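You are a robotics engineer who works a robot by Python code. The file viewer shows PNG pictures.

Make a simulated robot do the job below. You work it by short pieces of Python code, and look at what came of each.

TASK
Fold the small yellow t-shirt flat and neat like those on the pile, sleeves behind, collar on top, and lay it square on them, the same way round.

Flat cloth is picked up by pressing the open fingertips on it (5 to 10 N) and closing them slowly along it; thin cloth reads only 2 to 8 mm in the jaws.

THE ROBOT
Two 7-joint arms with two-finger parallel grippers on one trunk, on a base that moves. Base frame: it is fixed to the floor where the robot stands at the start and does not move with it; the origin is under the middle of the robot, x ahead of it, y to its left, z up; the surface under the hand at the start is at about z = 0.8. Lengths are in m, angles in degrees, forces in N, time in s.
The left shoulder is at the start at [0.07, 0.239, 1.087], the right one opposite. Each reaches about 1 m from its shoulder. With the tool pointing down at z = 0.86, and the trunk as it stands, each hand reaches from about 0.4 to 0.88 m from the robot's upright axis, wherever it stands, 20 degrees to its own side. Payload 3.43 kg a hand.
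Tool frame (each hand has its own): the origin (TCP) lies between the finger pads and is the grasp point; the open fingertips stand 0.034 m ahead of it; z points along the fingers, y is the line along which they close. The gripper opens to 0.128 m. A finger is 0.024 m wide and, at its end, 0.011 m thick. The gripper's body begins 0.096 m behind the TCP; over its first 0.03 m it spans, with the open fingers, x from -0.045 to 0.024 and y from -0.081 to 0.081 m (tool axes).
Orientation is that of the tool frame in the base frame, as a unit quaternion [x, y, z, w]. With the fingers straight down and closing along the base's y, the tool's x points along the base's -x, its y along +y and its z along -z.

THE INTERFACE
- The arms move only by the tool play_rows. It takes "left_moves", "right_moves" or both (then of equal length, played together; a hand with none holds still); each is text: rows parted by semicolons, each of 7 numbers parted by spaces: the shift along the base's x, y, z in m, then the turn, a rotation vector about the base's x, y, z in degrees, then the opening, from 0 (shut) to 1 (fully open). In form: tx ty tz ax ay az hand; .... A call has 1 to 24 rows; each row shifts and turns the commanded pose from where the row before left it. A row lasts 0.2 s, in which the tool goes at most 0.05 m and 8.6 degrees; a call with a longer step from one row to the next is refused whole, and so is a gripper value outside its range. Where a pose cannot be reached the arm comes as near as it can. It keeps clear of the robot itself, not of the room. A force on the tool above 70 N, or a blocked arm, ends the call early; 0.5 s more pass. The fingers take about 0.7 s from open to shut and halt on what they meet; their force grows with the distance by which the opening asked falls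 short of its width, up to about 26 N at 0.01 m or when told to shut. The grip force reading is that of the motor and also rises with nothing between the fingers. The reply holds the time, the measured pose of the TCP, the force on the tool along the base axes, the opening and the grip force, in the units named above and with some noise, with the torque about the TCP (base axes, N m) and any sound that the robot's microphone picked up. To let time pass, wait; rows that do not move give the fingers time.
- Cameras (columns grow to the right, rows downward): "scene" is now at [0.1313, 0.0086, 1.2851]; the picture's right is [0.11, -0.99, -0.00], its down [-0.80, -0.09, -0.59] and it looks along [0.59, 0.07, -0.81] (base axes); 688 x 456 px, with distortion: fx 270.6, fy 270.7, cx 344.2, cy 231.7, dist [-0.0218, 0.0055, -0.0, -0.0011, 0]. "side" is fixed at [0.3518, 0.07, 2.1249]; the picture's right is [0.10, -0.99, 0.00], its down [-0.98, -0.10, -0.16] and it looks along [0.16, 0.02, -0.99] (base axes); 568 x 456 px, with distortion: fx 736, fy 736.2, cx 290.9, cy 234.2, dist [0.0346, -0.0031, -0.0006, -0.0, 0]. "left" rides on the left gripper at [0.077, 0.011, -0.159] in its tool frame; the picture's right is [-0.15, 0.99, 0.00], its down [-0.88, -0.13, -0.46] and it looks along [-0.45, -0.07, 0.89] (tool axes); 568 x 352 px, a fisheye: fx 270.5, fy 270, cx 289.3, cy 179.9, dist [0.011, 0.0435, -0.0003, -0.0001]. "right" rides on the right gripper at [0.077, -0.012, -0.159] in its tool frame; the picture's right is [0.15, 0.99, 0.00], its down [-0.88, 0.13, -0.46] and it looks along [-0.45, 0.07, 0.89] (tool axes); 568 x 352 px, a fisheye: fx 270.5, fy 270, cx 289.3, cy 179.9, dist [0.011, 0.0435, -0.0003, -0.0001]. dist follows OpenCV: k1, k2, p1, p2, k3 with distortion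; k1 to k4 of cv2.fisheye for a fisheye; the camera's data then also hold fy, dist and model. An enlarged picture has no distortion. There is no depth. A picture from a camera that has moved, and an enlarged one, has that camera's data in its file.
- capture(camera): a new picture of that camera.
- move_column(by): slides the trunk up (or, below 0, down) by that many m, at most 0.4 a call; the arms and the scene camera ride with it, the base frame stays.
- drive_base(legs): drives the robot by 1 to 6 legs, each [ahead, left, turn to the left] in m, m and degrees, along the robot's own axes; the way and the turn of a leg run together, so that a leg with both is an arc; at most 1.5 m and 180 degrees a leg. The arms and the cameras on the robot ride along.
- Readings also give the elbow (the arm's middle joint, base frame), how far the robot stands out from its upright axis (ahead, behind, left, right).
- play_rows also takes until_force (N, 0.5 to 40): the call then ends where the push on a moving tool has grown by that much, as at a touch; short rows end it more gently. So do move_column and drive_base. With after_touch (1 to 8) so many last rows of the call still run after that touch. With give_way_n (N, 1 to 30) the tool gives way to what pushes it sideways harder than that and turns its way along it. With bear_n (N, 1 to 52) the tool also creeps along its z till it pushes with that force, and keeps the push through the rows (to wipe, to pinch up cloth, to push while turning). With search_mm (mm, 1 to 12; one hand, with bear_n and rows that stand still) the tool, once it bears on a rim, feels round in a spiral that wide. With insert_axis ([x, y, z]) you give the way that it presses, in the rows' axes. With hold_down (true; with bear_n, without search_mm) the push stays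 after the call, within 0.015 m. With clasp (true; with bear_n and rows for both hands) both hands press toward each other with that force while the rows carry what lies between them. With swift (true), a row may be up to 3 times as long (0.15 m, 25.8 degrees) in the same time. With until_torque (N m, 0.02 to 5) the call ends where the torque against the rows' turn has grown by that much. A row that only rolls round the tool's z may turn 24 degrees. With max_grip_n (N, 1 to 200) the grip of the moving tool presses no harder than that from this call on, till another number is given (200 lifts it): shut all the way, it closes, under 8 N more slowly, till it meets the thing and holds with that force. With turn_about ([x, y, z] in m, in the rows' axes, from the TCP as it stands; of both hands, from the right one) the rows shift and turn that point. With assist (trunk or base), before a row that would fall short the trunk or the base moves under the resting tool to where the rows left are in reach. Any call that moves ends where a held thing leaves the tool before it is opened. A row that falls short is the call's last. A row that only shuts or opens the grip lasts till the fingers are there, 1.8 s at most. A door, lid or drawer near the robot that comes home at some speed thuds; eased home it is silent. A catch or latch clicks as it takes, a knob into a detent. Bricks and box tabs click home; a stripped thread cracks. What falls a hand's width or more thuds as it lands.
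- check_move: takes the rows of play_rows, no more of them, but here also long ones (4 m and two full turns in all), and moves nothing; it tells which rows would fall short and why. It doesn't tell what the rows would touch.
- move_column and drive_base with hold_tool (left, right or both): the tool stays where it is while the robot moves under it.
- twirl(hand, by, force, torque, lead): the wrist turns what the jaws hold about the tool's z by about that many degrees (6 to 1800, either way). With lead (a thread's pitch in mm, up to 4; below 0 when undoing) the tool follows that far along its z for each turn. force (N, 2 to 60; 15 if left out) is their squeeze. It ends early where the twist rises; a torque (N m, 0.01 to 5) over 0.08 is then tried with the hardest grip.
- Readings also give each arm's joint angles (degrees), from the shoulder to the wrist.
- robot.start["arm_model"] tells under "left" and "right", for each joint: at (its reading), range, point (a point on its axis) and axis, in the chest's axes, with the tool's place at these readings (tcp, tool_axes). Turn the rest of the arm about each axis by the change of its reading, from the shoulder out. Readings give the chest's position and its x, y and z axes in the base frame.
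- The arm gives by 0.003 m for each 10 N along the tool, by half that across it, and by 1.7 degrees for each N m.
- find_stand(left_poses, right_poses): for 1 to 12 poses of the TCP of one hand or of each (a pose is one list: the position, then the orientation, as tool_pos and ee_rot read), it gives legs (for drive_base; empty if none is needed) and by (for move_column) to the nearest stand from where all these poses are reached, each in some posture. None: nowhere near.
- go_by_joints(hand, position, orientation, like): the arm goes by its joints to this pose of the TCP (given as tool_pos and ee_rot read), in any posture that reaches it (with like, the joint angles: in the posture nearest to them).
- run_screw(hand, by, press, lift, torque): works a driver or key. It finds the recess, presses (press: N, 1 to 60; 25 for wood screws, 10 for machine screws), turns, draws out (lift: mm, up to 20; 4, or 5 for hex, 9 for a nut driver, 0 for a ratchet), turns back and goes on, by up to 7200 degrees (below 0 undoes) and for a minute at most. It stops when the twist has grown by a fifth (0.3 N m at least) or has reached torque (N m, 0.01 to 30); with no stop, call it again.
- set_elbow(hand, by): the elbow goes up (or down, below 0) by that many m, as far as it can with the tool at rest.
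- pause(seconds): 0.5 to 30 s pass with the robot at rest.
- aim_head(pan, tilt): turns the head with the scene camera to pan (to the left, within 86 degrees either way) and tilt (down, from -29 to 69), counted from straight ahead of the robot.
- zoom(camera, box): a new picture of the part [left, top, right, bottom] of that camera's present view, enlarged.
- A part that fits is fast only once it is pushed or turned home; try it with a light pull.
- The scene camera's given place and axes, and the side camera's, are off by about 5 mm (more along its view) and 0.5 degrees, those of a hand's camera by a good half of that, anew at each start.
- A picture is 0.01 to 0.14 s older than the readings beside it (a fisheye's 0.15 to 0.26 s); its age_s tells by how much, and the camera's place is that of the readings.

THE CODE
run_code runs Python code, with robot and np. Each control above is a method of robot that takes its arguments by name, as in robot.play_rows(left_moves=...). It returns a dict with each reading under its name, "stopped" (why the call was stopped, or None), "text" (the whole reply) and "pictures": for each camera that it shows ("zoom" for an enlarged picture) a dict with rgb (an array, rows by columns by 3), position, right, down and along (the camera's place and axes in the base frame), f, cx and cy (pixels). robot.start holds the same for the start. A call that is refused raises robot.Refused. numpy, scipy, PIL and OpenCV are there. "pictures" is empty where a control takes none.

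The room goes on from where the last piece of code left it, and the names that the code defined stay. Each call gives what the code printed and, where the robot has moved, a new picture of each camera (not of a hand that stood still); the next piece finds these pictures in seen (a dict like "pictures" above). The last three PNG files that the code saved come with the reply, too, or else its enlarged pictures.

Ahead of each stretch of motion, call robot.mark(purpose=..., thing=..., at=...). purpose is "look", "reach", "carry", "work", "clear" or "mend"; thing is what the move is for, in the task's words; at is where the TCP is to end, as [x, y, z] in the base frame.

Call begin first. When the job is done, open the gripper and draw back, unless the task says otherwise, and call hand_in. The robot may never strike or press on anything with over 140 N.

Request:
begin()

```text
The code runs in /workdir/runs/start0.
time_s: 0.0
left_tool_pos: [0.6879, 0.2949, 1.095]
left_ee_rot: [0.0, 1.0, 0.0, -0.002]
left_force: [0.0, 0.0, 0.0]
left_wrist_torque: [0.0, 0.0, 0.0]
left_grip_width: 0.1281
left_gripper_force: 0.0
left_joint angles: [121.8, 34.3, -109.3, 71.0, -65.5, 98.1, -146.0]
left_elbow: [0.391, 0.455, 1.273]
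right_tool_pos: [0.6306, -0.2411, 1.0479]
right_ee_rot: [0.0, 1.0, 0.0, -0.001]
right_force: [0.0, 0.0, 0.0]
right_wrist_torque: [0.0, 0.0, 0.0]
right_grip_width: 0.1281
right_gripper_force: 0.1
right_joint angles: [114.8, 38.6, -97.9, 90.1, -70.8, 97.6, -128.6]
right_elbow: [0.394, -0.482, 1.231]
trunk travel left (down, up): [-0.567, 0.373]
robot x, y, heading: [-0.0027, -0.0019, 0.1]
stands out: [0.74, 0.3, 0.54, 0.56]
chest position: [0.005, 0.0, 1.0864]
chest axes: [[1.0, 0.0, -0.0046], [0.0, 1.0, 0.0], [0.0046, 0.0, 1.0]]
head pan, tilt: [6.5, 53.4]
at 0 s; pictures: scene, right, left, side
```

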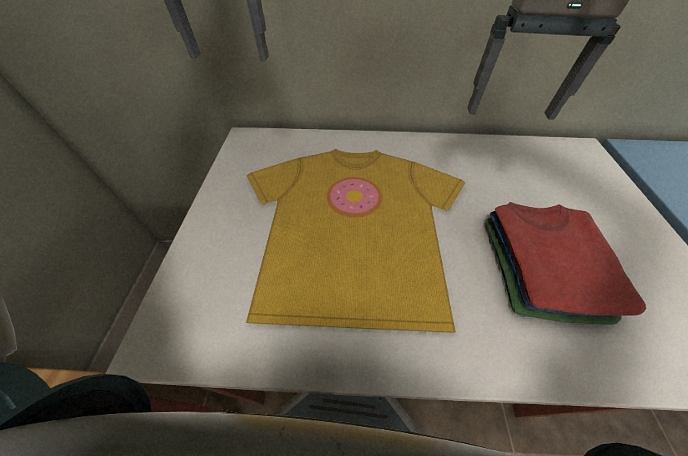

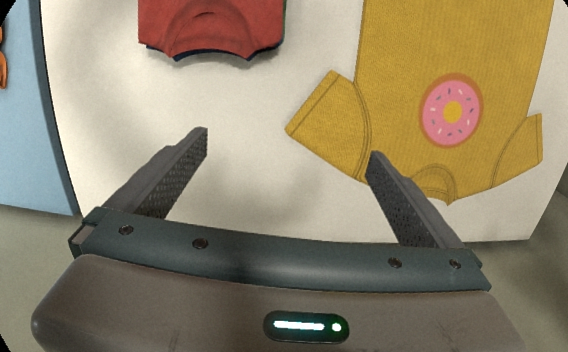

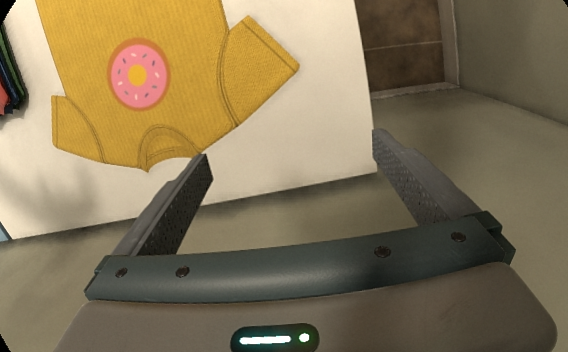

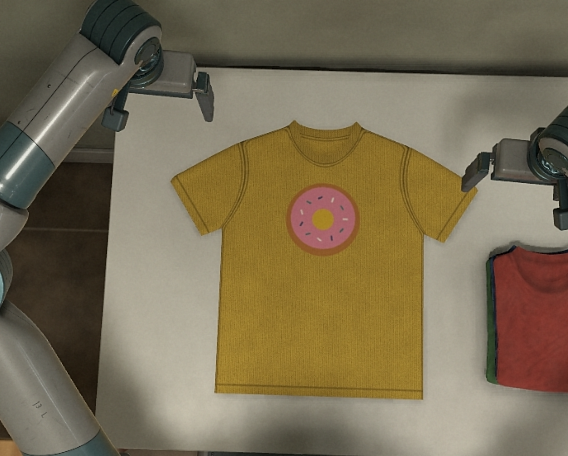

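```python
import cv2, json
from PIL import Image
print(robot.start.keys())
for k,v in robot.start['pictures'].items():
    print(k,{a:(b if a!='rgb' else b.shape) for a,b in v.items()})
z1=robot.zoom(camera='scene',box=[460,180,670,340])
z2=robot.zoom(camera='side',box=[420,220,568,410])
z3=robot.zoom(camera='right',box=[110,0,320,100])
for i,z in enumerate([z1,z2,z3]):
    p=z['pictures']['zoom']
    print({a:(b if a!='rgb' else b.shape) for a,b in p.items()})
    Image.fromarray(p['rgb']).save(f'z{i}.png')
print(z1['text'])
```

```text
dict_keys(['stopped', 'text', 'time_s', 'left_tool_pos', 'left_ee_rot', 'left_force', 'left_wrist_torque', 'left_grip_width', 'left_gripper_force', 'left_joint angles', 'left_elbow', 'right_tool_pos', 'right_ee_rot', 'right_force', 'right_wrist_torque', 'right_grip_width', 'right_gripper_force', 'right_joint angles', 'right_elbow', 'trunk travel left (down, up)', 'robot x, y, heading', 'stands out', 'chest position', 'chest axes', 'head pan, tilt', 'pictures', 'arm_model'])
scene {'position': array([0.1313, 0.0086, 1.2851]), 'right': array([ 1.135e-01, -9.935e-01, -5.000e-04]), 'down': array([-0.7999, -0.0911, -0.5931]), 'along': array([ 0.5892,  0.0677, -0.8051]), 'f': 270.6, 'cx': 344.2, 'cy': 231.7, 'fy': 270.7, 'dist': array([-0.0218,  0.0055, -0.    , -0.0011,  0.    ]), 'model': 'radial', 'age_s': 0.127, 'rgb': (456, 688, 3)}
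right {'position': array([ 0.5542, -0.2526,  1.2069]), 'right': array([-0.1471,  0.9891,  0.0016]), 'down': array([0.8809, 0.1303, 0.455 ]), 'along': array([ 0.4498,  0.0683, -0.8905]), 'f': 270.5, 'cx': 289.3, 'cy': 179.9, 'fy': 270.0, 'dist': array([ 0.011 ,  0.0435, -0.0003, -0.0001]), 'model': 'fisheye', 'age_s': 0.183, 'rgb': (352, 568, 3)}
left {'position': array([0.6113, 0.3059, 1.2542]), 'right': array([0.1457, 0.9893, 0.0012]), 'down': array([ 0.8816, -0.1303,  0.4537]), 'along': array([ 0.449 , -0.065 , -0.8912]), 'f': 270.5, 'cx': 289.3, 'cy': 179.9, 'fy': 270.0, 'dist': array([ 0.011 ,  0.0435, -0.0003, -0.0001]), 'model': 'fisheye', 'age_s': 0.215, 'rgb': (352, 568, 3)}
side {'position': array([0.3518, 0.07  , 2.1249]), 'right': array([ 0.1045, -0.9945,  0.    ]), 'down': array([-0.9819, -0.1032, -0.1591]), 'along': array([ 0.1582,  0.0166, -0.9873]), 'f': 736.0, 'cx': 290.9, 'cy': 234.2, 'fy': 736.2, 'dist': array([ 0.0346, -0.0031, -0.0006, -0.    ,  0.    ]), 'model': 'radial', 'age_s': 0.128, 'rgb': (456, 568, 3)}
{'position': array([0.1313, 0.0086, 1.2851]), 'right': array([ 1.135e-01, -9.935e-01, -5.000e-04]), 'down': array([-0.7999, -0.0911, -0.5931]), 'along': array([ 0.5892,  0.0677, -0.8051]), 'f': 747.2, 'cx': -278.4, 'cy': 145.9, 'age_s': 0.127, 'rgb': (452, 688, 3)}
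{'position': array([0.3518, 0.07  , 2.1249]), 'right': array([ 0.1045, -0.9945,  0.    ]), 'down': array([-0.9819, -0.1032, -0.1591]), 'along': array([ 0.1582,  0.0166, -0.9873]), 'f': 1759.9, 'cx': -132.8, 'cy': 33.7, 'age_s': 0.128, 'rgb': (453, 568, 3)}
{'position': array([ 0.5542, -0.2526,  1.2069]), 'right': array([-0.1471,  0.9891,  0.0016]), 'down': array([0.8809, 0.1303, 0.455 ]), 'along': array([ 0.4498,  0.0683, -0.8905]), 'f': 551.0, 'cx': 494.9, 'cy': 616.8, 'age_s': 0.183, 'rgb': (568, 568, 3)}
2.76 times; it has an f, cx and cy of its own
at 0 s; pictures: z0.png, z1.png, z2.png
```

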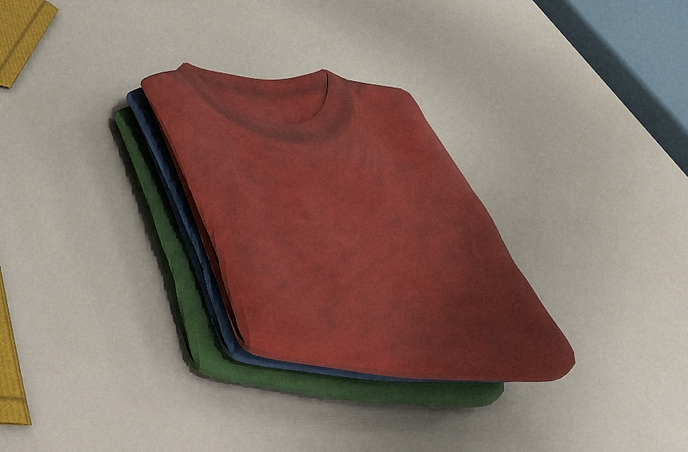

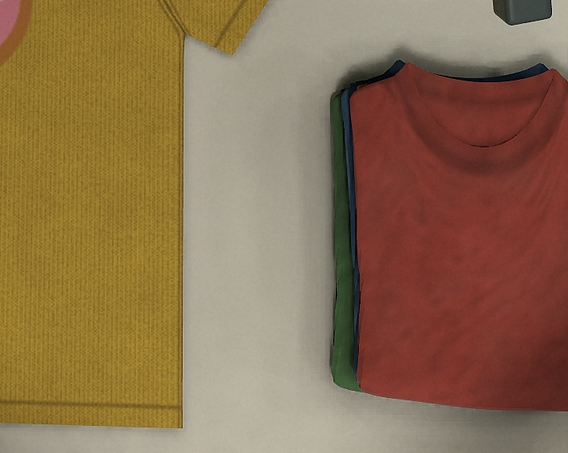

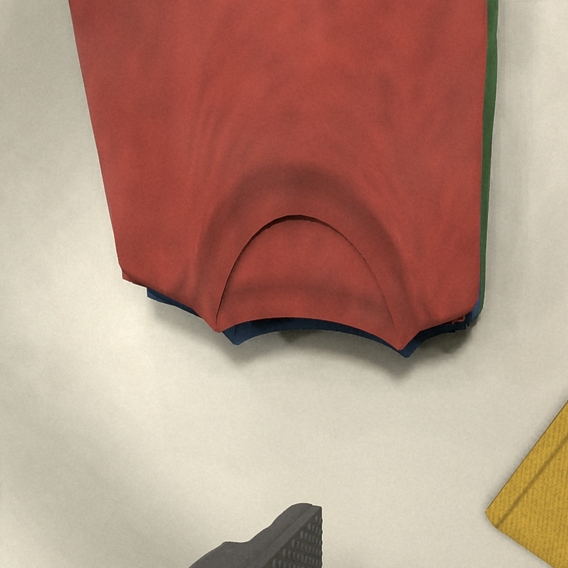

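```python
def ray(p,u,v):
    fx=p['f']; fy=p.get('fy',fx)
    K=np.array([[fx,0,p['cx']],[0,fy,p['cy']],[0,0,1.]])
    pt=np.array([[[u,v]]],float)
    m=p.get('model')
    if m=='fisheye': n=cv2.fisheye.undistortPoints(pt,K,np.array(p['dist'],float))[0,0]
    elif m=='radial': n=cv2.undistortPoints(pt,K,np.array(p['dist'],float))[0,0]
    else: n=np.array([(u-p['cx'])/fx,(v-p['cy'])/fy])
    d=np.array(p['right'])*n[0]+np.array(p['down'])*n[1]+np.array(p['along'])
    return np.array(p['position'],float),d/np.linalg.norm(d)
def onz(p,u,v,z=0.8):
    o,d=ray(p,u,v); return o+d*(z-o[2])/d[2]
def proj(p,P):
    P=np.atleast_2d(np.array(P,float))-np.array(p['position'])
    c=np.stack([P@np.array(p['right']),P@np.array(p['down']),P@np.array(p['along'])],1)
    fx=p['f']; fy=p.get('fy',fx); m=p.get('model')
    x=c[:,0]/c[:,2]; y=c[:,1]/c[:,2]
    if m=='fisheye':
        r=np.hypot(c[:,0],c[:,1]); th=np.arctan2(r,c[:,2]); k=p['dist']
        td=th*(1+k[0]*th**2+k[1]*th**4+k[2]*th**6+k[3]*th**8)
        x=c[:,0]/np.maximum(r,1e-9)*td; y=c[:,1]/np.maximum(r,1e-9)*td
    elif m=='radial':
        k1,k2,p1,p2,k3=p['dist']; r2=x*x+y*y; f=1+k1*r2+k2*r2**2+k3*r2**3
        x,y=x*f+2*p1*x*y+p2*(r2+2*x*x), y*f+p1*(r2+2*y*y)+2*p2*x*y
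    out=np.stack([fx*x+p['cx'],fy*y+p['cy']],1)
    out[c[:,2]<=0.01]=-1e4
    return out
def tri(obs):
    A=np.zeros((3,3));b=np.zeros(3)
    for p,u,v in obs:
        o,d=ray(p,u,v); M=np.eye(3)-np.outer(d,d); A+=M;b+=M@o
    X=np.linalg.solve(A,b)
    return X,[round(float(np.linalg.norm(np.cross(X-ray(p,u,v)[0],ray(p,u,v)[1]))),4) for p,u,v in obs]
def ortho(p,z=0.8,xr=(0.2,1.0),yr=(-0.6,0.5),s=1000,grid=True):
    H=int((xr[1]-xr[0])*s);W=int((yr[1]-yr[0])*s)
    xs=xr[1]-(np.arange(H)+.5)/s; ys=yr[1]-(np.arange(W)+.5)/s
    X,Y=np.meshgrid(xs,ys,indexing='ij')
    uv=proj(p,np.stack([X.ravel(),Y.ravel(),np.full(X.size,z)],1)).reshape(H,W,2).astype(np.float32)
    im=cv2.remap(p['rgb'],uv[...,0],uv[...,1],cv2.INTER_CUBIC)
    if grid:
        ov=im.copy()
        for x in np.arange(np.ceil(xr[0]*20)/20,xr[1],0.05):
            r=int((xr[1]-x)*s); cv2.line(ov,(0,r),(W,r),(0,255,255),1); cv2.putText(im,f'{x:.2f}',(2,r-2),0,0.4,(0,0,255),1);cv2.putText(ov,f'{x:.2f}',(2,r-2),0,0.4,(0,0,255),1)
        for y in np.arange(np.ceil(yr[0]*20)/20,yr[1],0.05):
            c=int((yr[1]-y)*s); cv2.line(ov,(c,0),(c,H),(0,255,255),1); cv2.putText(im,f'{y:.2f}',(c+2,12),0,0.4,(0,0,255),1);cv2.putText(ov,f'{y:.2f}',(c+2,12),0,0.4,(0,0,255),1)
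        im=cv2.addWeighted(im,0.75,ov,0.25,0)
    return im
def save(im,n): Image.fromarray(im).save(n)
S0=robot.start['pictures']
np.set_printoptions(precision=4,suppress=True)
print('donut',tri([(S0['scene'],354.5,196),(S0['side'],322.5,219),(S0['right'],452,111),(S0['left'],137,75)]))
print('lsleeve tip',tri([(S0['scene'],247,175),(S0['side'],170.5,180),(S0['left'],299.5,67)]))
print('rsleeve low',tri([(S0['scene'],449.5,211),(S0['side'],444,242),(S0['right'],333,70)]))
print('hemL',tri([(S0['scene'],247,322.5),(S0['side'],215,393)]))
print('hemR',tri([(S0['scene'],455,332),(S0['side'],423,399.5)]))
save(ortho(S0['side']),'o1.png');save(ortho(S0['scene']),'o2.png')
```

```text
donut (array([0.5935, 0.0355, 0.8016]), [0.0022, 0.0049, 0.0055, 0.0017])
lsleeve tip (array([0.6384, 0.3214, 0.8051]), [0.0017, 0.0022, 0.0023])
rsleeve low (array([ 0.5729, -0.1867,  0.8052]), [0.0038, 0.0053, 0.0032])
hemL (array([0.2672, 0.1972, 0.8007]), [0.0024, 0.0024])
hemR (array([ 0.295 , -0.1722,  0.7886]), [0.0012, 0.0012])
at 0 s; pictures: o1.png, o2.png
```

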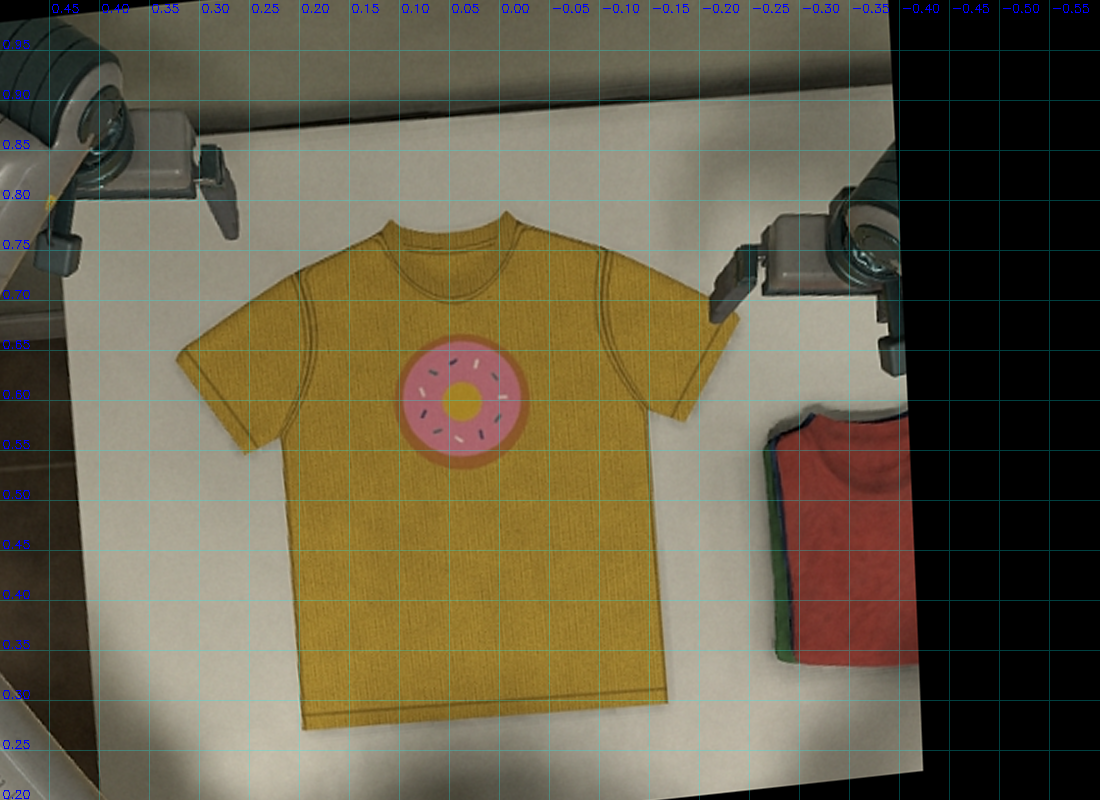

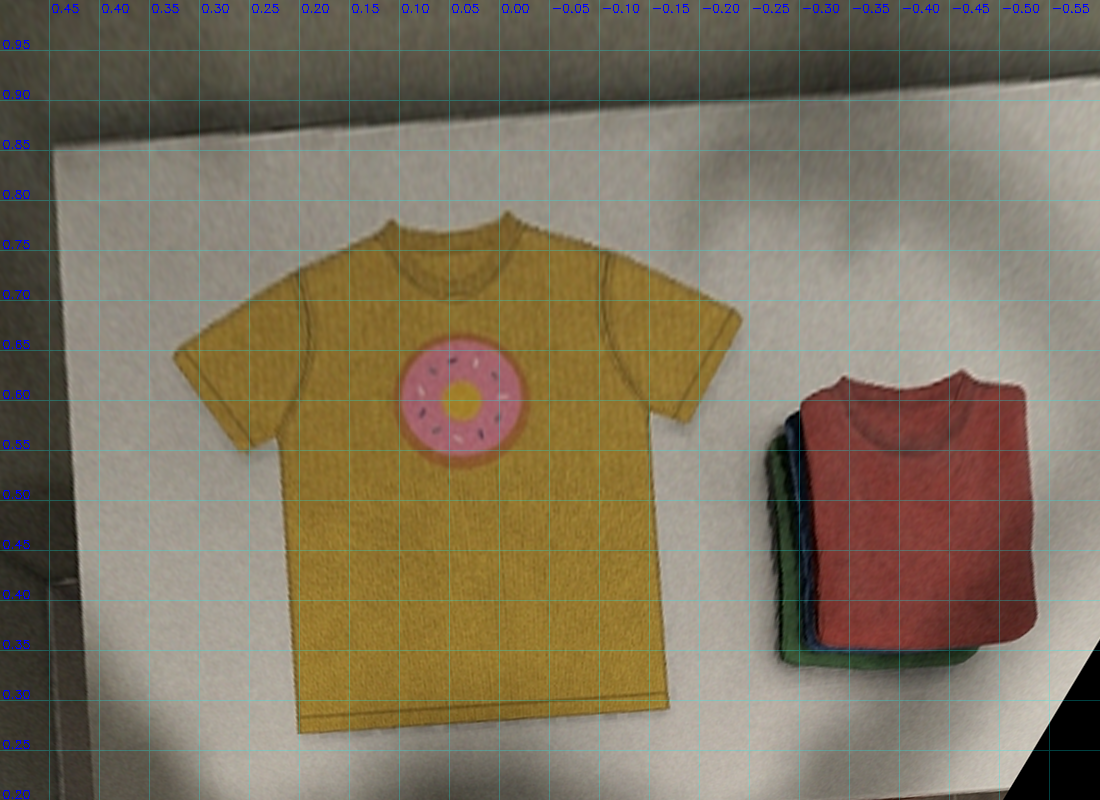

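```python
Z1,Z2,Z3=[z['pictures']['zoom'] for z in (z1,z2,z3)]
print(tri([(Z1,185,63),(Z2,408,63),(Z3,402,350)]))
print(tri([(Z1,325,69),(Z2,556,68),(Z3,219,331)]))
print('shoulderL',tri([(Z1,141,80),(Z2,353,92),(Z3,478,308)]))
print('shoulderR',tri([(Z1,408,91),(Z3,123,279)]))
print('nearL',tri([(Z1,251,353),(Z2,360,389)]))
print('neck low',tri([(Z1,283,122),(Z2,487,147),(Z3,297,215)]))
save(ortho(Z1,z=0.84,xr=(0.25,0.7),yr=(-0.6,-0.2),s=2000),'o1.png')
z4=robot.zoom(camera='left',box=[40,0,310,190])['pictures']['zoom']
z5=robot.zoom(camera='scene',box=[230,120,480,345])['pictures']['zoom']
save(z4['rgb'],'z4.png');save(z5['rgb'],'z5.png')
print(json.dumps(robot.start['arm_model'],default=lambda o:np.array(o).tolist()))
```

```text
(array([ 0.5718, -0.3051,  0.8514]), [0.0026, 0.004, 0.0024])
(array([ 0.5782, -0.4118,  0.8507]), [0.0032, 0.005, 0.004])
shoulderL (array([ 0.5448, -0.2643,  0.8569]), [0.0023, 0.0043, 0.0028])
shoulderR (array([ 0.5556, -0.4601,  0.8552]), [0.0033, 0.0033])
nearL (array([ 0.336 , -0.2875,  0.8462]), [0.0036, 0.0036])
neck low (array([ 0.5165, -0.3629,  0.8539]), [0.0011, 0.0033, 0.0026])
{"left": {"at": [121.82, 34.28, -109.3, 70.95, -65.49, 98.08, -146.02], "range": [[-66.0, 170.0], [-23.0, 147.0], [-147.0, 147.0], [2.0, 144.0], [-164.0, 164.0], [-115.0, 115.0], [-172.0, 172.0]], "point": [[0.065, 0.1633, 0.0007], [0.065, 0.2394, 0.0007], [0.155, 0.3118, 0.0571], [0.3854, 0.4552, 0.1887], [0.4887, 0.4213, 0.2179], [0.6764, 0.2946, 0.2512], [0.6768, 0.2947, 0.1962]], "axis": [[0.0, -1.0, 0.0], [-0.5311, 0.0, 0.8473], [-0.7002, -0.5632, -0.4388], [0.3435, 0.2731, -0.8986], [-0.8201, 0.5534, -0.1454], [0.5589, 0.8293, 0.004], [-0.0062, -0.0006, 1.0]], "slides": [false, false, false, false, false, false, false], "tcp": [0.6779, 0.2948, 0.0152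], "tool_axes": [[-1.0, -0.0001, -0.0062], [-0.0001, 1.0, 0.0006], [0.0062, 0.0006, -1.0]]}, "right": {"at": [114.78, 38.64, -97.9, 90.09, -70.79, 97.58, -128.6], "range": [[-66.0, 170.0], [-23.0, 147.0], [-147.0, 147.0], [2.0, 144.0], [-164.0, 164.0], [-115.0, 115.0], [-172.0, 172.0]], "point": [[0.065, -0.1633, 0.0007], [0.065, -0.2395, 0.0007], [0.156, -0.3197, 0.0431], [0.3884, -0.4818, 0.1467], [0.478, -0.4187, 0.1723], [0.6193, -0.2414, 0.2036], [0.6197, -0.2413, 0.1486]], "axis": [[0.0, -1.0, 0.0], [0.4232, 0.0, -0.906], [0.7076, -0.6245, 0.3305], [-0.3414, 0.1073, 0.9338], [0.6174, 0.7746, 0.1367], [-0.7815, 0.6238, -0.0052], [0.0071, 0.0006, -1.0]], "slides": [false, false, false, false, false, false, false], "tcp": [0.621, -0.2412, -0.0324], "tool_axes": [[-1.0, -0.0001, -0.0071], [-0.0001, 1.0, 0.0006], [0.0071, 0.0006, -1.0]]}}
at 0 s; pictures: o1.png, z4.png, z5.png
```

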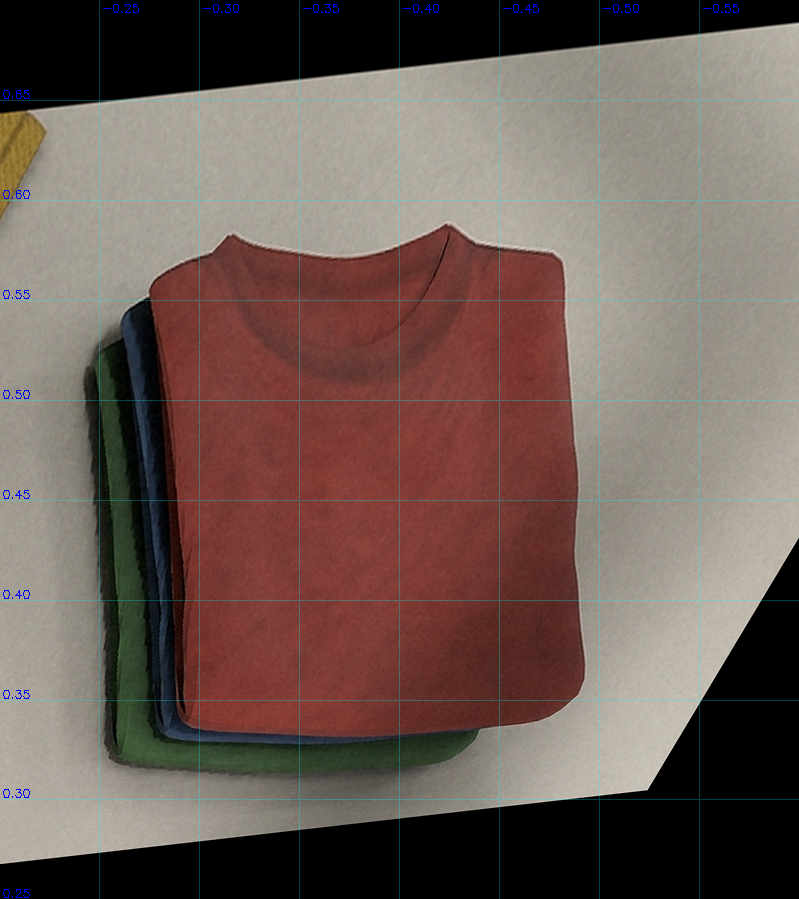

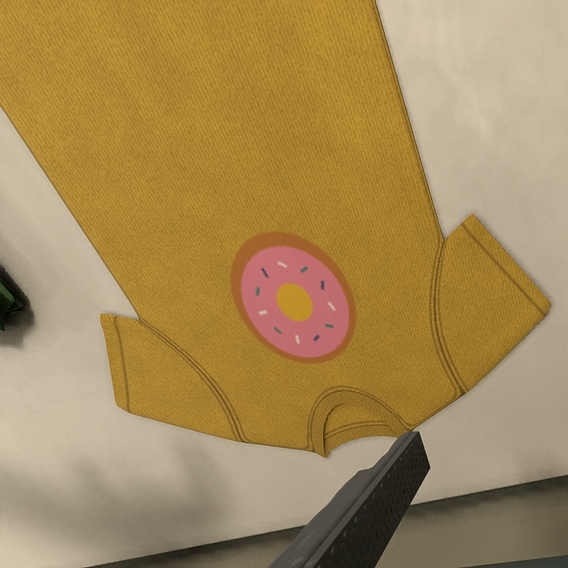

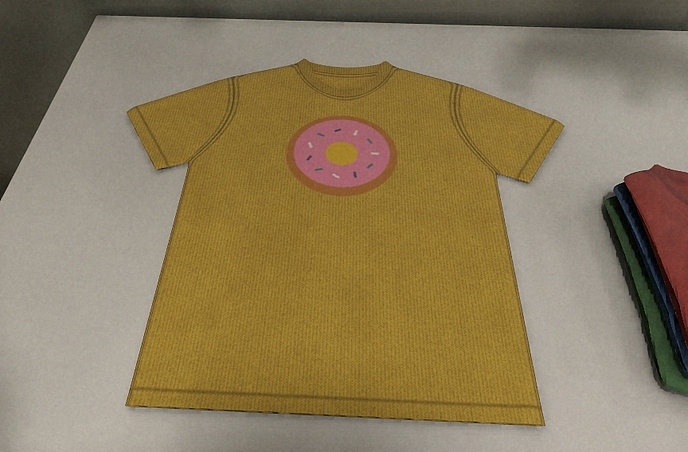

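```python
import os
print(os.cpu_count())
from scipy.spatial.transform import Rotation as Rot, Slerp
def ymask(im):
    hsv=cv2.cvtColor(cv2.GaussianBlur(im,(3,3),0),cv2.COLOR_RGB2HSV)
    m=((hsv[...,0]>14)&(hsv[...,0]<32)&(hsv[...,1]>130)&(hsv[...,2]>50)).astype(np.uint8)
    m=cv2.morphologyEx(m,cv2.MORPH_OPEN,np.ones((3,3),np.uint8))
    return m
def outline(p,z=0.803,xr=(0.2,0.95),yr=(-0.6,0.45),s=1000):
    im=ortho(p,z,xr,yr,s,grid=False); m=ymask(im)
    cs,_=cv2.findContours(m,cv2.RETR_EXTERNAL,cv2.CHAIN_APPROX_NONE)
    c=max(cs,key=cv2.contourArea)
    f=lambda c:np.stack([xr[1]-(c[:,0,1]+.5)/s,yr[1]-(c[:,0,0]+.5)/s],1)
    return f(c),f(cv2.approxPolyDP(c,4,True))
for k in S0:
    c,a=outline(S0[k]); print(k);print(np.round(a,3).tolist())
th=np.radians(4.1); U=np.array([np.cos(th),np.sin(th),0]); V=np.array([-np.sin(th),np.cos(th),0]); O=np.array([0.2815,0.015,0])
def W(u,v,z): return O+U*u+V*v+np.array([0,0,z])
R0=Rot.from_quat([0,1,0,0])
def ori(yaw=4.1,roll=0,pitch=0):
    return Rot.from_euler('z',yaw,degrees=True)*Rot.from_euler('x',roll,degrees=True)*Rot.from_euler('y',pitch,degrees=True)*R0
def pose(p,R): return list(map(float,p))+list(map(float,R.as_quat()))
for near,far,sg in (('right','left',1),('left','right',-1)):
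    P={near:[pose(W(0.016,sg*0.102,0.834),ori()),pose(W(0.016,-sg*0.08,1.02),ori()),pose(W(0.016,sg*0.13,0.84),ori(roll=-sg*35))],
       far:[pose(W(0.46,sg*0.102,0.834),ori()),pose(W(0.46,-sg*0.08,1.02),ori()),pose(W(0.46,sg*0.13,0.84),ori(roll=-sg*35))]}
    r=robot.find_stand(left_poses=P['left'],right_poses=P['right']); print(r['text'])
save(robot.zoom(camera='scene',box=[100,340,688,456])['pictures']['zoom']['rgb'],'z.png')
```

```text
2
scene
[[0.68, -0.236], [0.737, -0.124], [0.766, -0.028], [0.78, -0.007], [0.766, 0.02], [0.76, 0.053], [0.762, 0.09], [0.772, 0.108], [0.76, 0.12], [0.72, 0.208], [0.648, 0.318], [0.64, 0.322], [0.63, 0.318], [0.548, 0.258], [0.561, 0.224], [0.556, 0.22], [0.267, 0.2], [0.292, -0.166], [0.583, -0.148], [0.579, -0.188], [0.654, -0.228]]
right
[[0.674, -0.24], [0.725, -0.145], [0.743, -0.095], [0.741, -0.09], [0.725, -0.097], [0.688, -0.097], [0.684, -0.078], [0.716, -0.033], [0.723, -0.005], [0.754, 0.04], [0.756, 0.075], [0.764, 0.1], [0.75, 0.114], [0.702, 0.213], [0.644, 0.298], [0.628, 0.308], [0.542, 0.248], [0.554, 0.206], [0.333, 0.186], [0.41, -0.004], [0.457, -0.159], [0.578, -0.151], [0.582, -0.157], [0.572, -0.189]]
left
[[0.64, 0.316], [0.63, 0.316], [0.542, 0.252], [0.555, 0.216], [0.504, 0.211], [0.456, 0.048], [0.376, -0.159], [0.578, -0.146], [0.583, -0.153], [0.572, -0.181], [0.574, -0.19], [0.672, -0.238], [0.684, -0.224], [0.723, -0.148], [0.764, -0.029], [0.778, -0.007], [0.768, 0.004], [0.758, 0.036], [0.764, 0.097], [0.758, 0.118], [0.716, 0.207]]
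side
[[0.682, -0.236], [0.686, -0.231], [0.674, -0.216], [0.678, -0.21], [0.7, -0.209], [0.744, -0.12], [0.772, -0.028], [0.786, -0.005], [0.77, 0.019], [0.764, 0.052], [0.766, 0.084], [0.776, 0.11], [0.758, 0.132], [0.718, 0.218], [0.65, 0.316], [0.636, 0.32], [0.547, 0.256], [0.562, 0.222], [0.558, 0.218], [0.271, 0.196], [0.298, -0.165], [0.588, -0.147], [0.579, -0.178], [0.582, -0.186]]
legs: [[0.525, 0.6, 0.0], [0.0, 0.0, -90.0]]
by: 0.2
legs: [[0.075, -0.375, 0.0], [0.0, 0.0, 60.0]]
by: 0.1
at 0 s; pictures: scene, side, z.png
```

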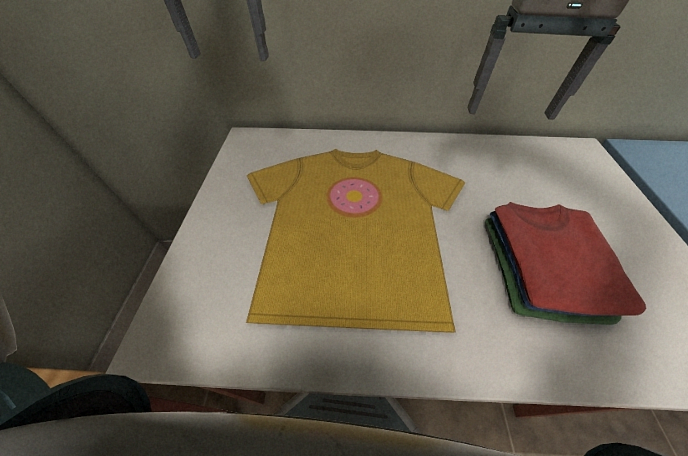

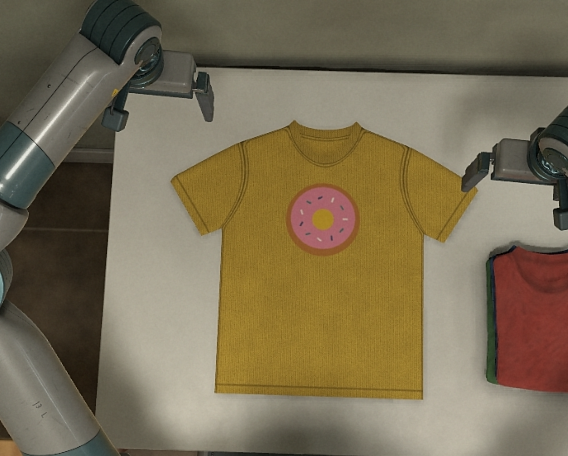

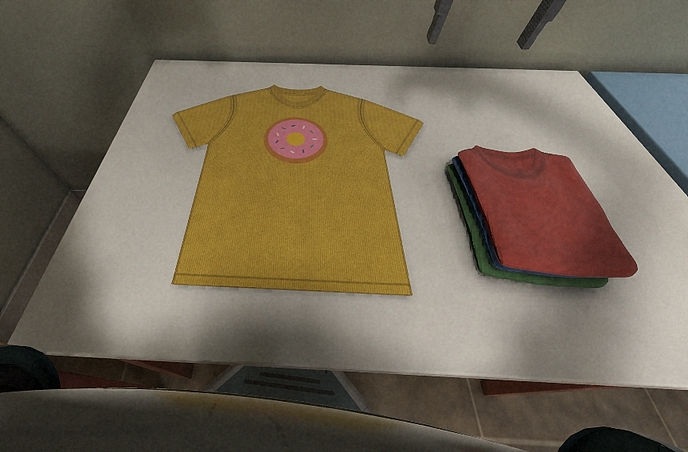

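```python
from scipy.optimize import least_squares
AM=robot.start['arm_model']
def rotm(a,t):
    K=np.array([[0,-a[2],a[1]],[a[2],0,-a[0]],[-a[1],a[0],0]]); return np.eye(3)+np.sin(t)*K+(1-np.cos(t))*K@K
MD={h:dict(at=np.array(AM[h]['at']),rng=np.array(AM[h]['range']),pt=np.array(AM[h]['point']),ax=np.array([np.array(a)/np.linalg.norm(a) for a in AM[h]['axis']]),tcp=np.array(AM[h]['tcp']),R=np.array(AM[h]['tool_axes']).T) for h in AM}
def fk(h,q):
    m=MD[h]; R=np.eye(3); t=np.zeros(3); pts=[];axs=[]
    for i in range(7):
        pts.append(R@m['pt'][i]+t); axs.append(R@m['ax'][i])
        Ri=rotm(m['ax'][i],np.radians(q[i]-m['at'][i])); ti=m['pt'][i]-Ri@m['pt'][i]
        t=R@ti+t; R=R@Ri
    return R@m['tcp']+t,R@m['R'],np.array(pts),np.array(axs)
def ik(h,p,Rt,q0,margin=3,it=80):
    m=MD[h]; q=np.array(q0,float); lo=m['rng'][:,0]+margin; hi=m['rng'][:,1]-margin
    for k in range(it):
        P,R,pts,axs=fk(h,q)
        e=np.r_[p-P,0.3*Rot.from_matrix(Rt@R.T).as_rotvec()]
        if np.linalg.norm(e)<3e-4: break
        J=np.vstack([np.cross(axs,P-pts).T,0.3*axs.T])
        n=np.linalg.norm(e); e2=e*min(1,0.08/n)
        free=np.ones(7,bool)
        for _ in range(3):
            Jf=J*free; dq=np.degrees(Jf.T@np.linalg.solve(Jf@Jf.T+1e-4*np.eye(6),e2))
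            bad=((q+dq<lo)&(dq<0))|((q+dq>hi)&(dq>0))
            if not bad.any(): break
            free&=~bad
        q=np.clip(q+dq,lo,hi)
    return q,np.linalg.norm(e)
def tochest(p,R,stand):
    x,y,hd,dz=stand; Rz=Rot.from_euler('z',hd,degrees=True).as_matrix()
    return Rz.T@(np.array(p)-np.array([x+0.005,y,1.0864+dz])),Rz.T@R.as_matrix()
for h in MD:
    P,R,pts,axs=fk(h,MD[h]['at']); print(h,np.linalg.norm(pts[3]-pts[1]),np.linalg.norm(pts[5]-pts[3]),np.linalg.norm(P-pts[5]))
# near-hand and far-hand reach by the robot's own test (long rows, no motion)
def cur(h,r=None):
    r=r or LAST
    return np.array(r[h+'_tool_pos']),Rot.from_quat(r[h+'_ee_rot'])
LAST=robot.start
def longrows(h,wps,g=0.4):
    p,R=cur(h); out=[]
    for P,Q in wps:
        out.append(' '.join(f'{x:.4f}' for x in list(np.array(P)-p)+list((Q*R.inv()).as_rotvec(degrees=True))+[g])); p,R=np.array(P),Q
    return '; '.join(out)
for x in (0.5,0.45,0.4,0.35,0.3):
    r=robot.check_move(right_moves=longrows('right',[([x,0.12,0.9],ori()),([x,0.12,0.834],ori()),([x,-0.06,1.02],ori())]))
    print(x,r['text'])
print(r.keys())
```

```text
left 0.4296158749394626 0.33820054701315905 0.23600485164504562
right 0.4296659749153987 0.3381487542487773 0.2360062075454796
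0.5 every row is in reach
0.45 every row is in reach
0.4 every row is in reach
0.35 every row is in reach
0.3 every row is in reach
dict_keys(['stopped', 'text', 'every row is in reach', 'pictures'])
at 0 s; pictures: scene, side
```

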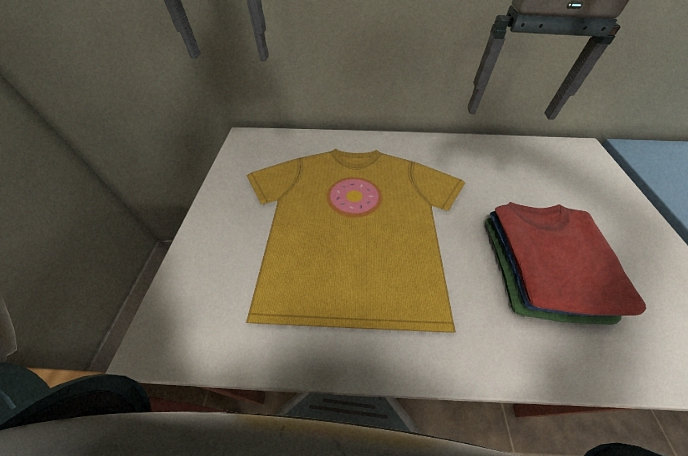

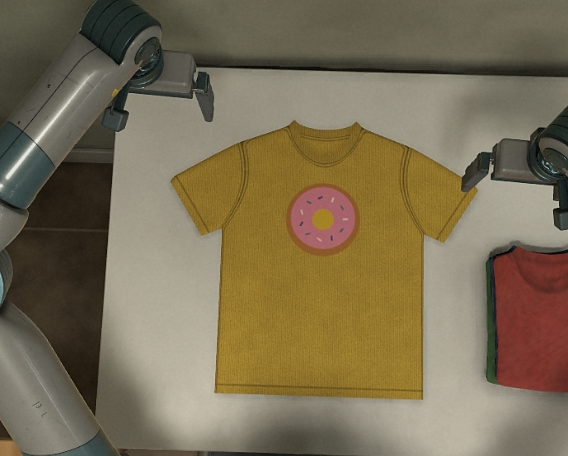

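```python
for near,far,sg in (('right','left',1),('left','right',-1)):
  for lean in (20,35):
    def path(u): return [(W(u,sg*0.102,0.9),ori()),(W(u,sg*0.102,0.834),ori()),(W(u,-sg*0.09,1.04),ori()),(W(u,sg*0.12,0.84),ori(roll=-sg*lean)),(W(u,sg*0.16,0.9),ori(roll=-sg*lean))]
    r=robot.check_move(**{near+'_moves':longrows(near,path(0.016)),far+'_moves':longrows(far,path(0.46))})
    print(near,'near',lean,r['text'])
print(ori(roll=-35).as_matrix()[:,2])
```

```text
right near 20 every row is in reach
right near 35 right hand would fall short: row 4, 5 (row 4: joint 2, 6 at its end (1 is at the shoulder); short by 0.015 m and 2.0 degrees; no clear posture reaches the last pose from here; it does with the base 0.0 m ahead and 0.1 to the left; it does with the tool turned by [10.0, 9.0, -6.0] degrees about the base axes; with assist the robot looks for a place from which the rows are in reach)
left near 20 right hand would fall short: row 3 (row 3: joint 2 at its end (1 is at the shoulder); short by 0.036 m and 0.0 degrees; another posture of the arm reaches the last pose; with assist the robot looks for a place from which the rows are in reach)
left near 35 left hand would fall short: row 5 (row 5: the arm would meet the other arm; short by 0.069 m and 0.0 degrees; no clear posture reaches the last pose from here; it does with the base -0.1 m ahead and 0.0 to the left; it does with the tool turned by [-15.0, -1.0, 0.0] degrees about the base axes; with assist the robot looks for a place from which the rows are in reach)
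right hand would fall short: row 3 (row 3: joint 2 at its end (1 is at the shoulder); short by 0.036 m and 0.0 degrees; another posture of the arm reaches the last pose; with assist the robot looks for a place from which the rows are in reach)
[ 0.041  -0.5721 -0.8192]
at 0 s; pictures: scene, side
```

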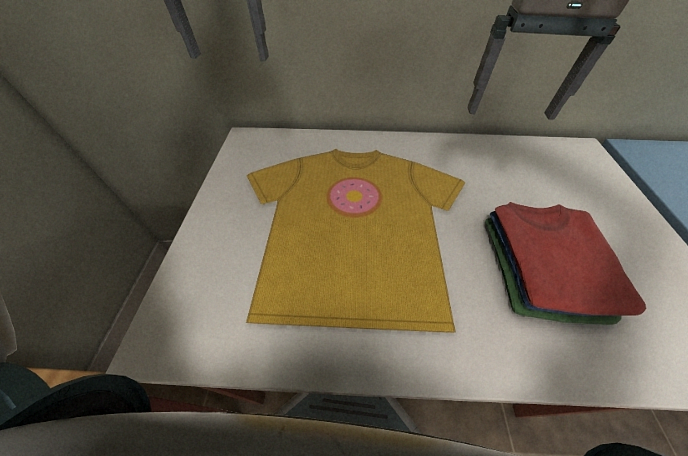

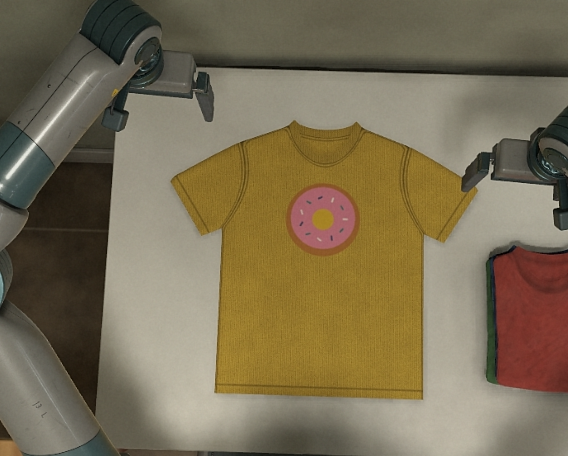

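```python
def emu(wps,stand):
    x,y,hd,dz=stand; Rz=Rot.from_euler('z',hd,degrees=True)
    return [(Rz.inv().apply(np.array(p)-np.array([x,y,dz])),Rz.inv()*R) for p,R in wps]
def foldpath(u,v0,va,v1,sg,lean,pit=0):
    return [(W(u,v0,0.9),ori()),(W(u,v0,0.834),ori()),(W(u,va,1.04),ori(pitch=pit)),(W(u,v1,0.84),ori(roll=-sg*lean)),(W(u,v1+sg*0.03,0.9),ori(roll=-sg*lean))]
import re
def short(t): return re.sub(r'; (no clear|another|with assist)[^\n]*','',t).replace('\n',' | ')
for stand in [(0,0,0,0),(0,0,0,0.1),(0,0,0,0.18),(-0.04,0,0,0.1),(-0.04,0,0,0.18),(-0.07,0,0,0.12)]:
  for lean in (25,35):
    Ln=foldpath(0.016,-0.102,0.07,-0.14,-1,lean); Rf=foldpath(0.46,-0.102,0.07,-0.14,-1,lean,-12)
    r=robot.check_move(left_moves=longrows('left',emu(Ln,stand)),right_moves=longrows('right',emu(Rf,stand)))
    Rn=foldpath(0.016,0.064,-0.14,0.064,1,lean); Lf=foldpath(0.46,0.064,-0.14,0.064,1,lean,-12)
    r2=robot.check_move(left_moves=longrows('left',emu(Lf,stand)),right_moves=longrows('right',emu(Rn,stand)))
    print(stand,lean,'\n  F1',short(r['text']),'\n  F2',short(r2['text']))
print(ori(pitch=-12).as_matrix()[:,2])
```

```text
(0, 0, 0, 0) 25 
  F1 left hand would fall short: row 5 (row 5: the arm would meet the other arm; short by 0.025 m and 0.0 degrees 
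  F2 every row is in reach
(0, 0, 0, 0) 35 
  F1 left hand would fall short: row 4, 5 (row 4: the arm would meet the other arm; short by 0.012 m and 1.0 degrees 
  F2 every row is in reach
(0, 0, 0, 0.1) 25 
  F1 left hand would fall short: row 3 (row 3: joint 4 at its end (1 is at the shoulder); short by 0.09 m and 0.0 degrees 
  F2 right hand would fall short: row 3, 4 (row 3: joint 4 at its end (1 is at the shoulder); short by 0.132 m and 0.0 degrees
(0, 0, 0, 0.1) 35 
  F1 left hand would fall short: row 3, 5 (row 3: joint 4 at its end (1 is at the shoulder); short by 0.09 m and 0.0 degrees 
  F2 right hand would fall short: row 3, 4 (row 3: joint 4 at its end (1 is at the shoulder); short by 0.132 m and 0.0 degrees
(0, 0, 0, 0.18) 25 
  F1 left hand would fall short: row 3, 4 (row 3: joint 4 at its end (1 is at the shoulder); short by 0.085 m and 0.0 degrees 
  F2 right hand would fall short: row 3, 4 (row 3: joint 4 at its end (1 is at the shoulder); short by 0.114 m and 0.0 degrees
(0, 0, 0, 0.18) 35 
  F1 left hand would fall short: row 3, 5 (row 3: joint 4 at its end (1 is at the shoulder); short by 0.085 m and 0.0 degrees 
  F2 right hand would fall short: row 3, 4 (row 3: joint 4 at its end (1 is at the shoulder); short by 0.114 m and 0.0 degrees
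(-0.04, 0, 0, 0.1) 25 
  F1 left hand would fall short: row 5 (row 5: the arm would meet the other arm; short by 0.027 m and 0.0 degrees 
  F2 every row is in reach
(-0.04, 0, 0, 0.1) 35 
  F1 left hand would fall short: row 5 (row 5: the arm would meet the other arm; short by 0.05 m and 0.0 degrees 
  F2 every row is in reach
(-0.04, 0, 0, 0.18) 25 
  F1 left hand would fall short: row 3 (row 3: joint 4 at its end (1 is at the shoulder); short by 0.02 m and 0.0 degrees 
  F2 right hand would fall short: row 3 (row 3: joint 4 at its end (1 is at the shoulder); short by 0.037 m and 0.0 degrees
(-0.04, 0, 0, 0.18) 35 
  F1 left hand would fall short: row 3, 5 (row 3: joint 4 at its end (1 is at the shoulder); short by 0.02 m and 0.0 degrees | right hand would fall short: row 4, 5 (row 4: joint 7 at its end (1 is at the shoulder); short by 0.021 m and 3.0 degrees 
  F2 right hand would fall short: row 3 (row 3: joint 4 at its end (1 is at the shoulder); short by 0.037 m and 0.0 degrees
(-0.07, 0, 0, 0.12) 25 
  F1 left hand would fall short: row 5 (row 5: the arm would meet the other arm; short by 0.067 m and 0.0 degrees | right hand would fall short: row 1, 2, 3, 4, 5 (row 1: the arm is stretched; short by 0.007 m and 0.0 degrees 
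  F2 left hand would fall short: row 3 (row 3: the arm is stretched; short by 0.037 m and 2.0 degrees
(-0.07, 0, 0, 0.12) 35 
  F1 left hand would fall short: row 5 (row 5: the arm would meet the other arm; short by 0.061 m and 0.0 degrees | right hand would fall short: row 1, 2, 3, 4, 5 (row 1: the arm is stretched; short by 0.007 m and 0.0 degrees 
  F2 left hand would fall short: row 3 (row 3: the arm is stretched; short by 0.037 m and 2.0 degrees
[ 0.2074  0.0149 -0.9781]
at 0 s; pictures: scene, side
```

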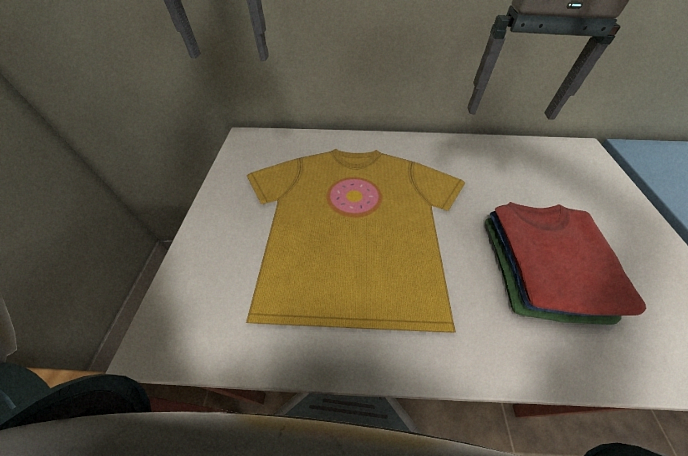

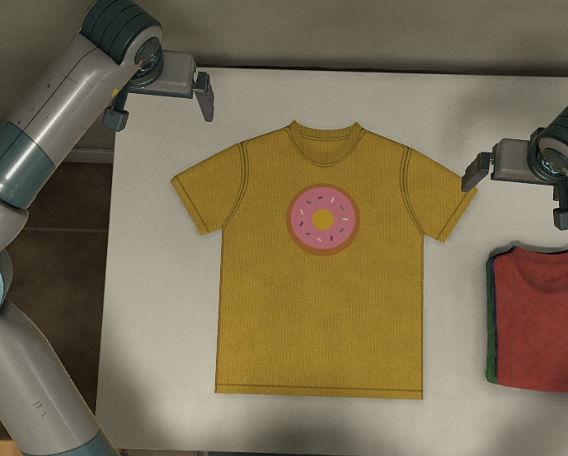

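```python
def rows_from(h,seq):
    p,R=cur(h); out=[]
    for P,Q,g in seq:
        d=np.array(P)-p; a=(Q*R.inv()).as_rotvec(degrees=True)
        out.append(' '.join(f'{x:.5f}' for x in list(d)+list(a))+f' {g:.3f}'); p,R=np.array(P),Q
    return '; '.join(out)
def ease(n,a=0.25,b=0.25):
    t=(np.arange(n)+.5)/n; v=np.minimum(1,np.minimum((t+.03)/max(a,1e-6),(1-t+.03)/max(b,1e-6))); s=np.cumsum(v); return s/s[-1]
def bez(pts,s):
    pts=np.array(pts,float); tt=np.linspace(0,1,200); c=[]
    for t in tt:
        q=pts.copy()
        while len(q)>1: q=q[:-1]*(1-t)+q[1:]*t
        c.append(q[0])
    c=np.array(c); L=np.r_[0,np.cumsum(np.linalg.norm(np.diff(c,axis=0),axis=1))]; L=L/max(L[-1],1e-9)+tt*1e-9
    return np.stack([np.interp(s,L,c[:,i]) for i in range(3)],1)
def seg(pts,Ra,Rb,ga,gb,n,a=0.25,b=0.25):
    s=ease(n,a,b); P=bez(pts,s); sl=Slerp([0,1],Rot.concatenate([Ra,Rb]))
    return [(P[i],sl(min(1,s[i])),ga+(gb-ga)*s[i]) for i in range(n)]
def goto(h,P,Q,g,n,via=(),g0=None,a=0.25,b=0.25):
    p,R=cur(h); g0=LAST[h+'_grip_width']/0.128 if g0 is None else g0
    return seg([p,*via,P],R,Q,min(1,g0),g,n,a,b)
def chk(L=None,Rr=None):
    kw={}
    if L: kw['left_moves']=rows_from('left',L)
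    if Rr: kw['right_moves']=rows_from('right',Rr)
    r=robot.check_move(**kw); print('check:',r['text']); return r['text'].startswith('every')
def uvz(p): d=np.array(p)-O; return np.array([d@U,d@V,p[2]])
def tip(h):
    p,R=cur(h); return p+R.apply([0,0,0.034])
def show(r):
    print('stopped:',r['stopped'],'t',r['time_s'])
    for h in ('left','right'):
        print(h,'tcp',r[h+'_tool_pos'],'tip uvz',uvz(tip(h)),'F',r[h+'_force'],'w',r[h+'_grip_width'],'gf',r[h+'_gripper_force'],'q',r[h+'_joint angles'])
def play(L=None,Rr=None,**kw):
    global LAST
    if L: kw['left_moves']=rows_from('left',L)
    if Rr: kw['right_moves']=rows_from('right',Rr)
    r=robot.play_rows(**kw); LAST=r; show(r); return r
for k in S0:
    c,a=outline(S0[k]); uv=np.array([uvz(np.r_[x,0]) for x in c])
    print(k,[ (v,round(uv[(abs(uv[:,1]-v)<0.002),0].max(),3),round(uv[(abs(uv[:,1]-v)<0.002),0].min(),3)) for v in (-0.135,-0.102,-0.07,0.07,0.102,0.135)], 'sides',[ (round(uv[abs(uv[:,0]-u)<0.003,1].min(),3),round(uv[abs(uv[:,0]-u)<0.003,1].max(),3)) for u in (0.02,0.26) if (abs(uv[:,0]-u)<0.003).any()])
pL=W(0.018,-0.102,0.895); pR=W(0.452,-0.102,0.895)
L=goto('left',pL,ori(),0.42,17,via=[[0.36,-0.03,1.02]]); Rr=goto('right',pR,ori(),0.42,17,via=[[0.735,-0.07,1.0]])
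if chk(L,Rr):
    robot.mark(purpose='reach',thing='yellow t-shirt, right fold line at hem and shoulder',at=W(0.018,-0.102,0.836).tolist())
    r=play(L,Rr)
```

```text
scene [(-0.135, np.float64(0.461), np.float64(-0.004)), (-0.102, np.float64(0.472), np.float64(-0.003)), (-0.07, np.float64(0.487), np.float64(-0.003)), (0.07, np.float64(0.486), np.float64(-0.002)), (0.102, np.float64(0.473), np.float64(-0.003)), (0.135, np.float64(0.46), np.float64(-0.002))] sides [(np.float64(-0.182), np.float64(0.185)), (np.float64(-0.182), np.float64(0.184))]
right [(-0.135, np.float64(0.393), np.float64(0.153)), (-0.102, np.float64(0.413), np.float64(0.145)), (-0.07, np.float64(0.434), np.float64(0.137)), (0.07, np.float64(0.473), np.float64(0.096)), (0.102, np.float64(0.461), np.float64(0.086)), (0.135, np.float64(0.449), np.float64(0.075))] sides [(np.float64(-0.187), np.float64(0.17))]
left [(-0.135, np.float64(0.458), np.float64(0.104)), (-0.102, np.float64(0.47), np.float64(0.119)), (-0.07, np.float64(0.483), np.float64(0.134)), (0.07, np.float64(0.483), np.float64(0.196)), (0.102, np.float64(0.47), np.float64(0.209)), (0.135, np.float64(0.458), np.float64(0.221))] sides [(np.float64(-0.181), np.float64(0.18))]
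side [(-0.135, np.float64(0.466), np.float64(0.003)), (-0.102, np.float64(0.478), np.float64(0.003)), (-0.07, np.float64(0.491), np.float64(0.003)), (0.07, np.float64(0.492), np.float64(0.002)), (0.102, np.float64(0.478), np.float64(0.002)), (0.135, np.float64(0.466), np.float64(0.003))] sides [(np.float64(-0.182), np.float64(0.182)), (np.float64(-0.182), np.float64(0.182))]
check: every row is in reach
stopped: None t 4.8
left tcp [0.3053, -0.0855, 0.896] tip uvz [ 0.0167 -0.1018  0.862 ] F [0.1, 1.4, 0.1] w 0.0551 gf 0.1 q [124.4, -5.4, -106.8, 128.3, -71.6, 55.2, -53.5]
right tcp [0.7384, -0.0548, 0.8958] tip uvz [ 0.4507 -0.1024  0.8618] F [-0.1, 0.5, -0.3] w 0.0551 gf 0.0 q [98.9, 11.1, -100.1, 62.0, -78.6, 86.8, -134.1]
at 5 s; pictures: scene, right, left, side
```

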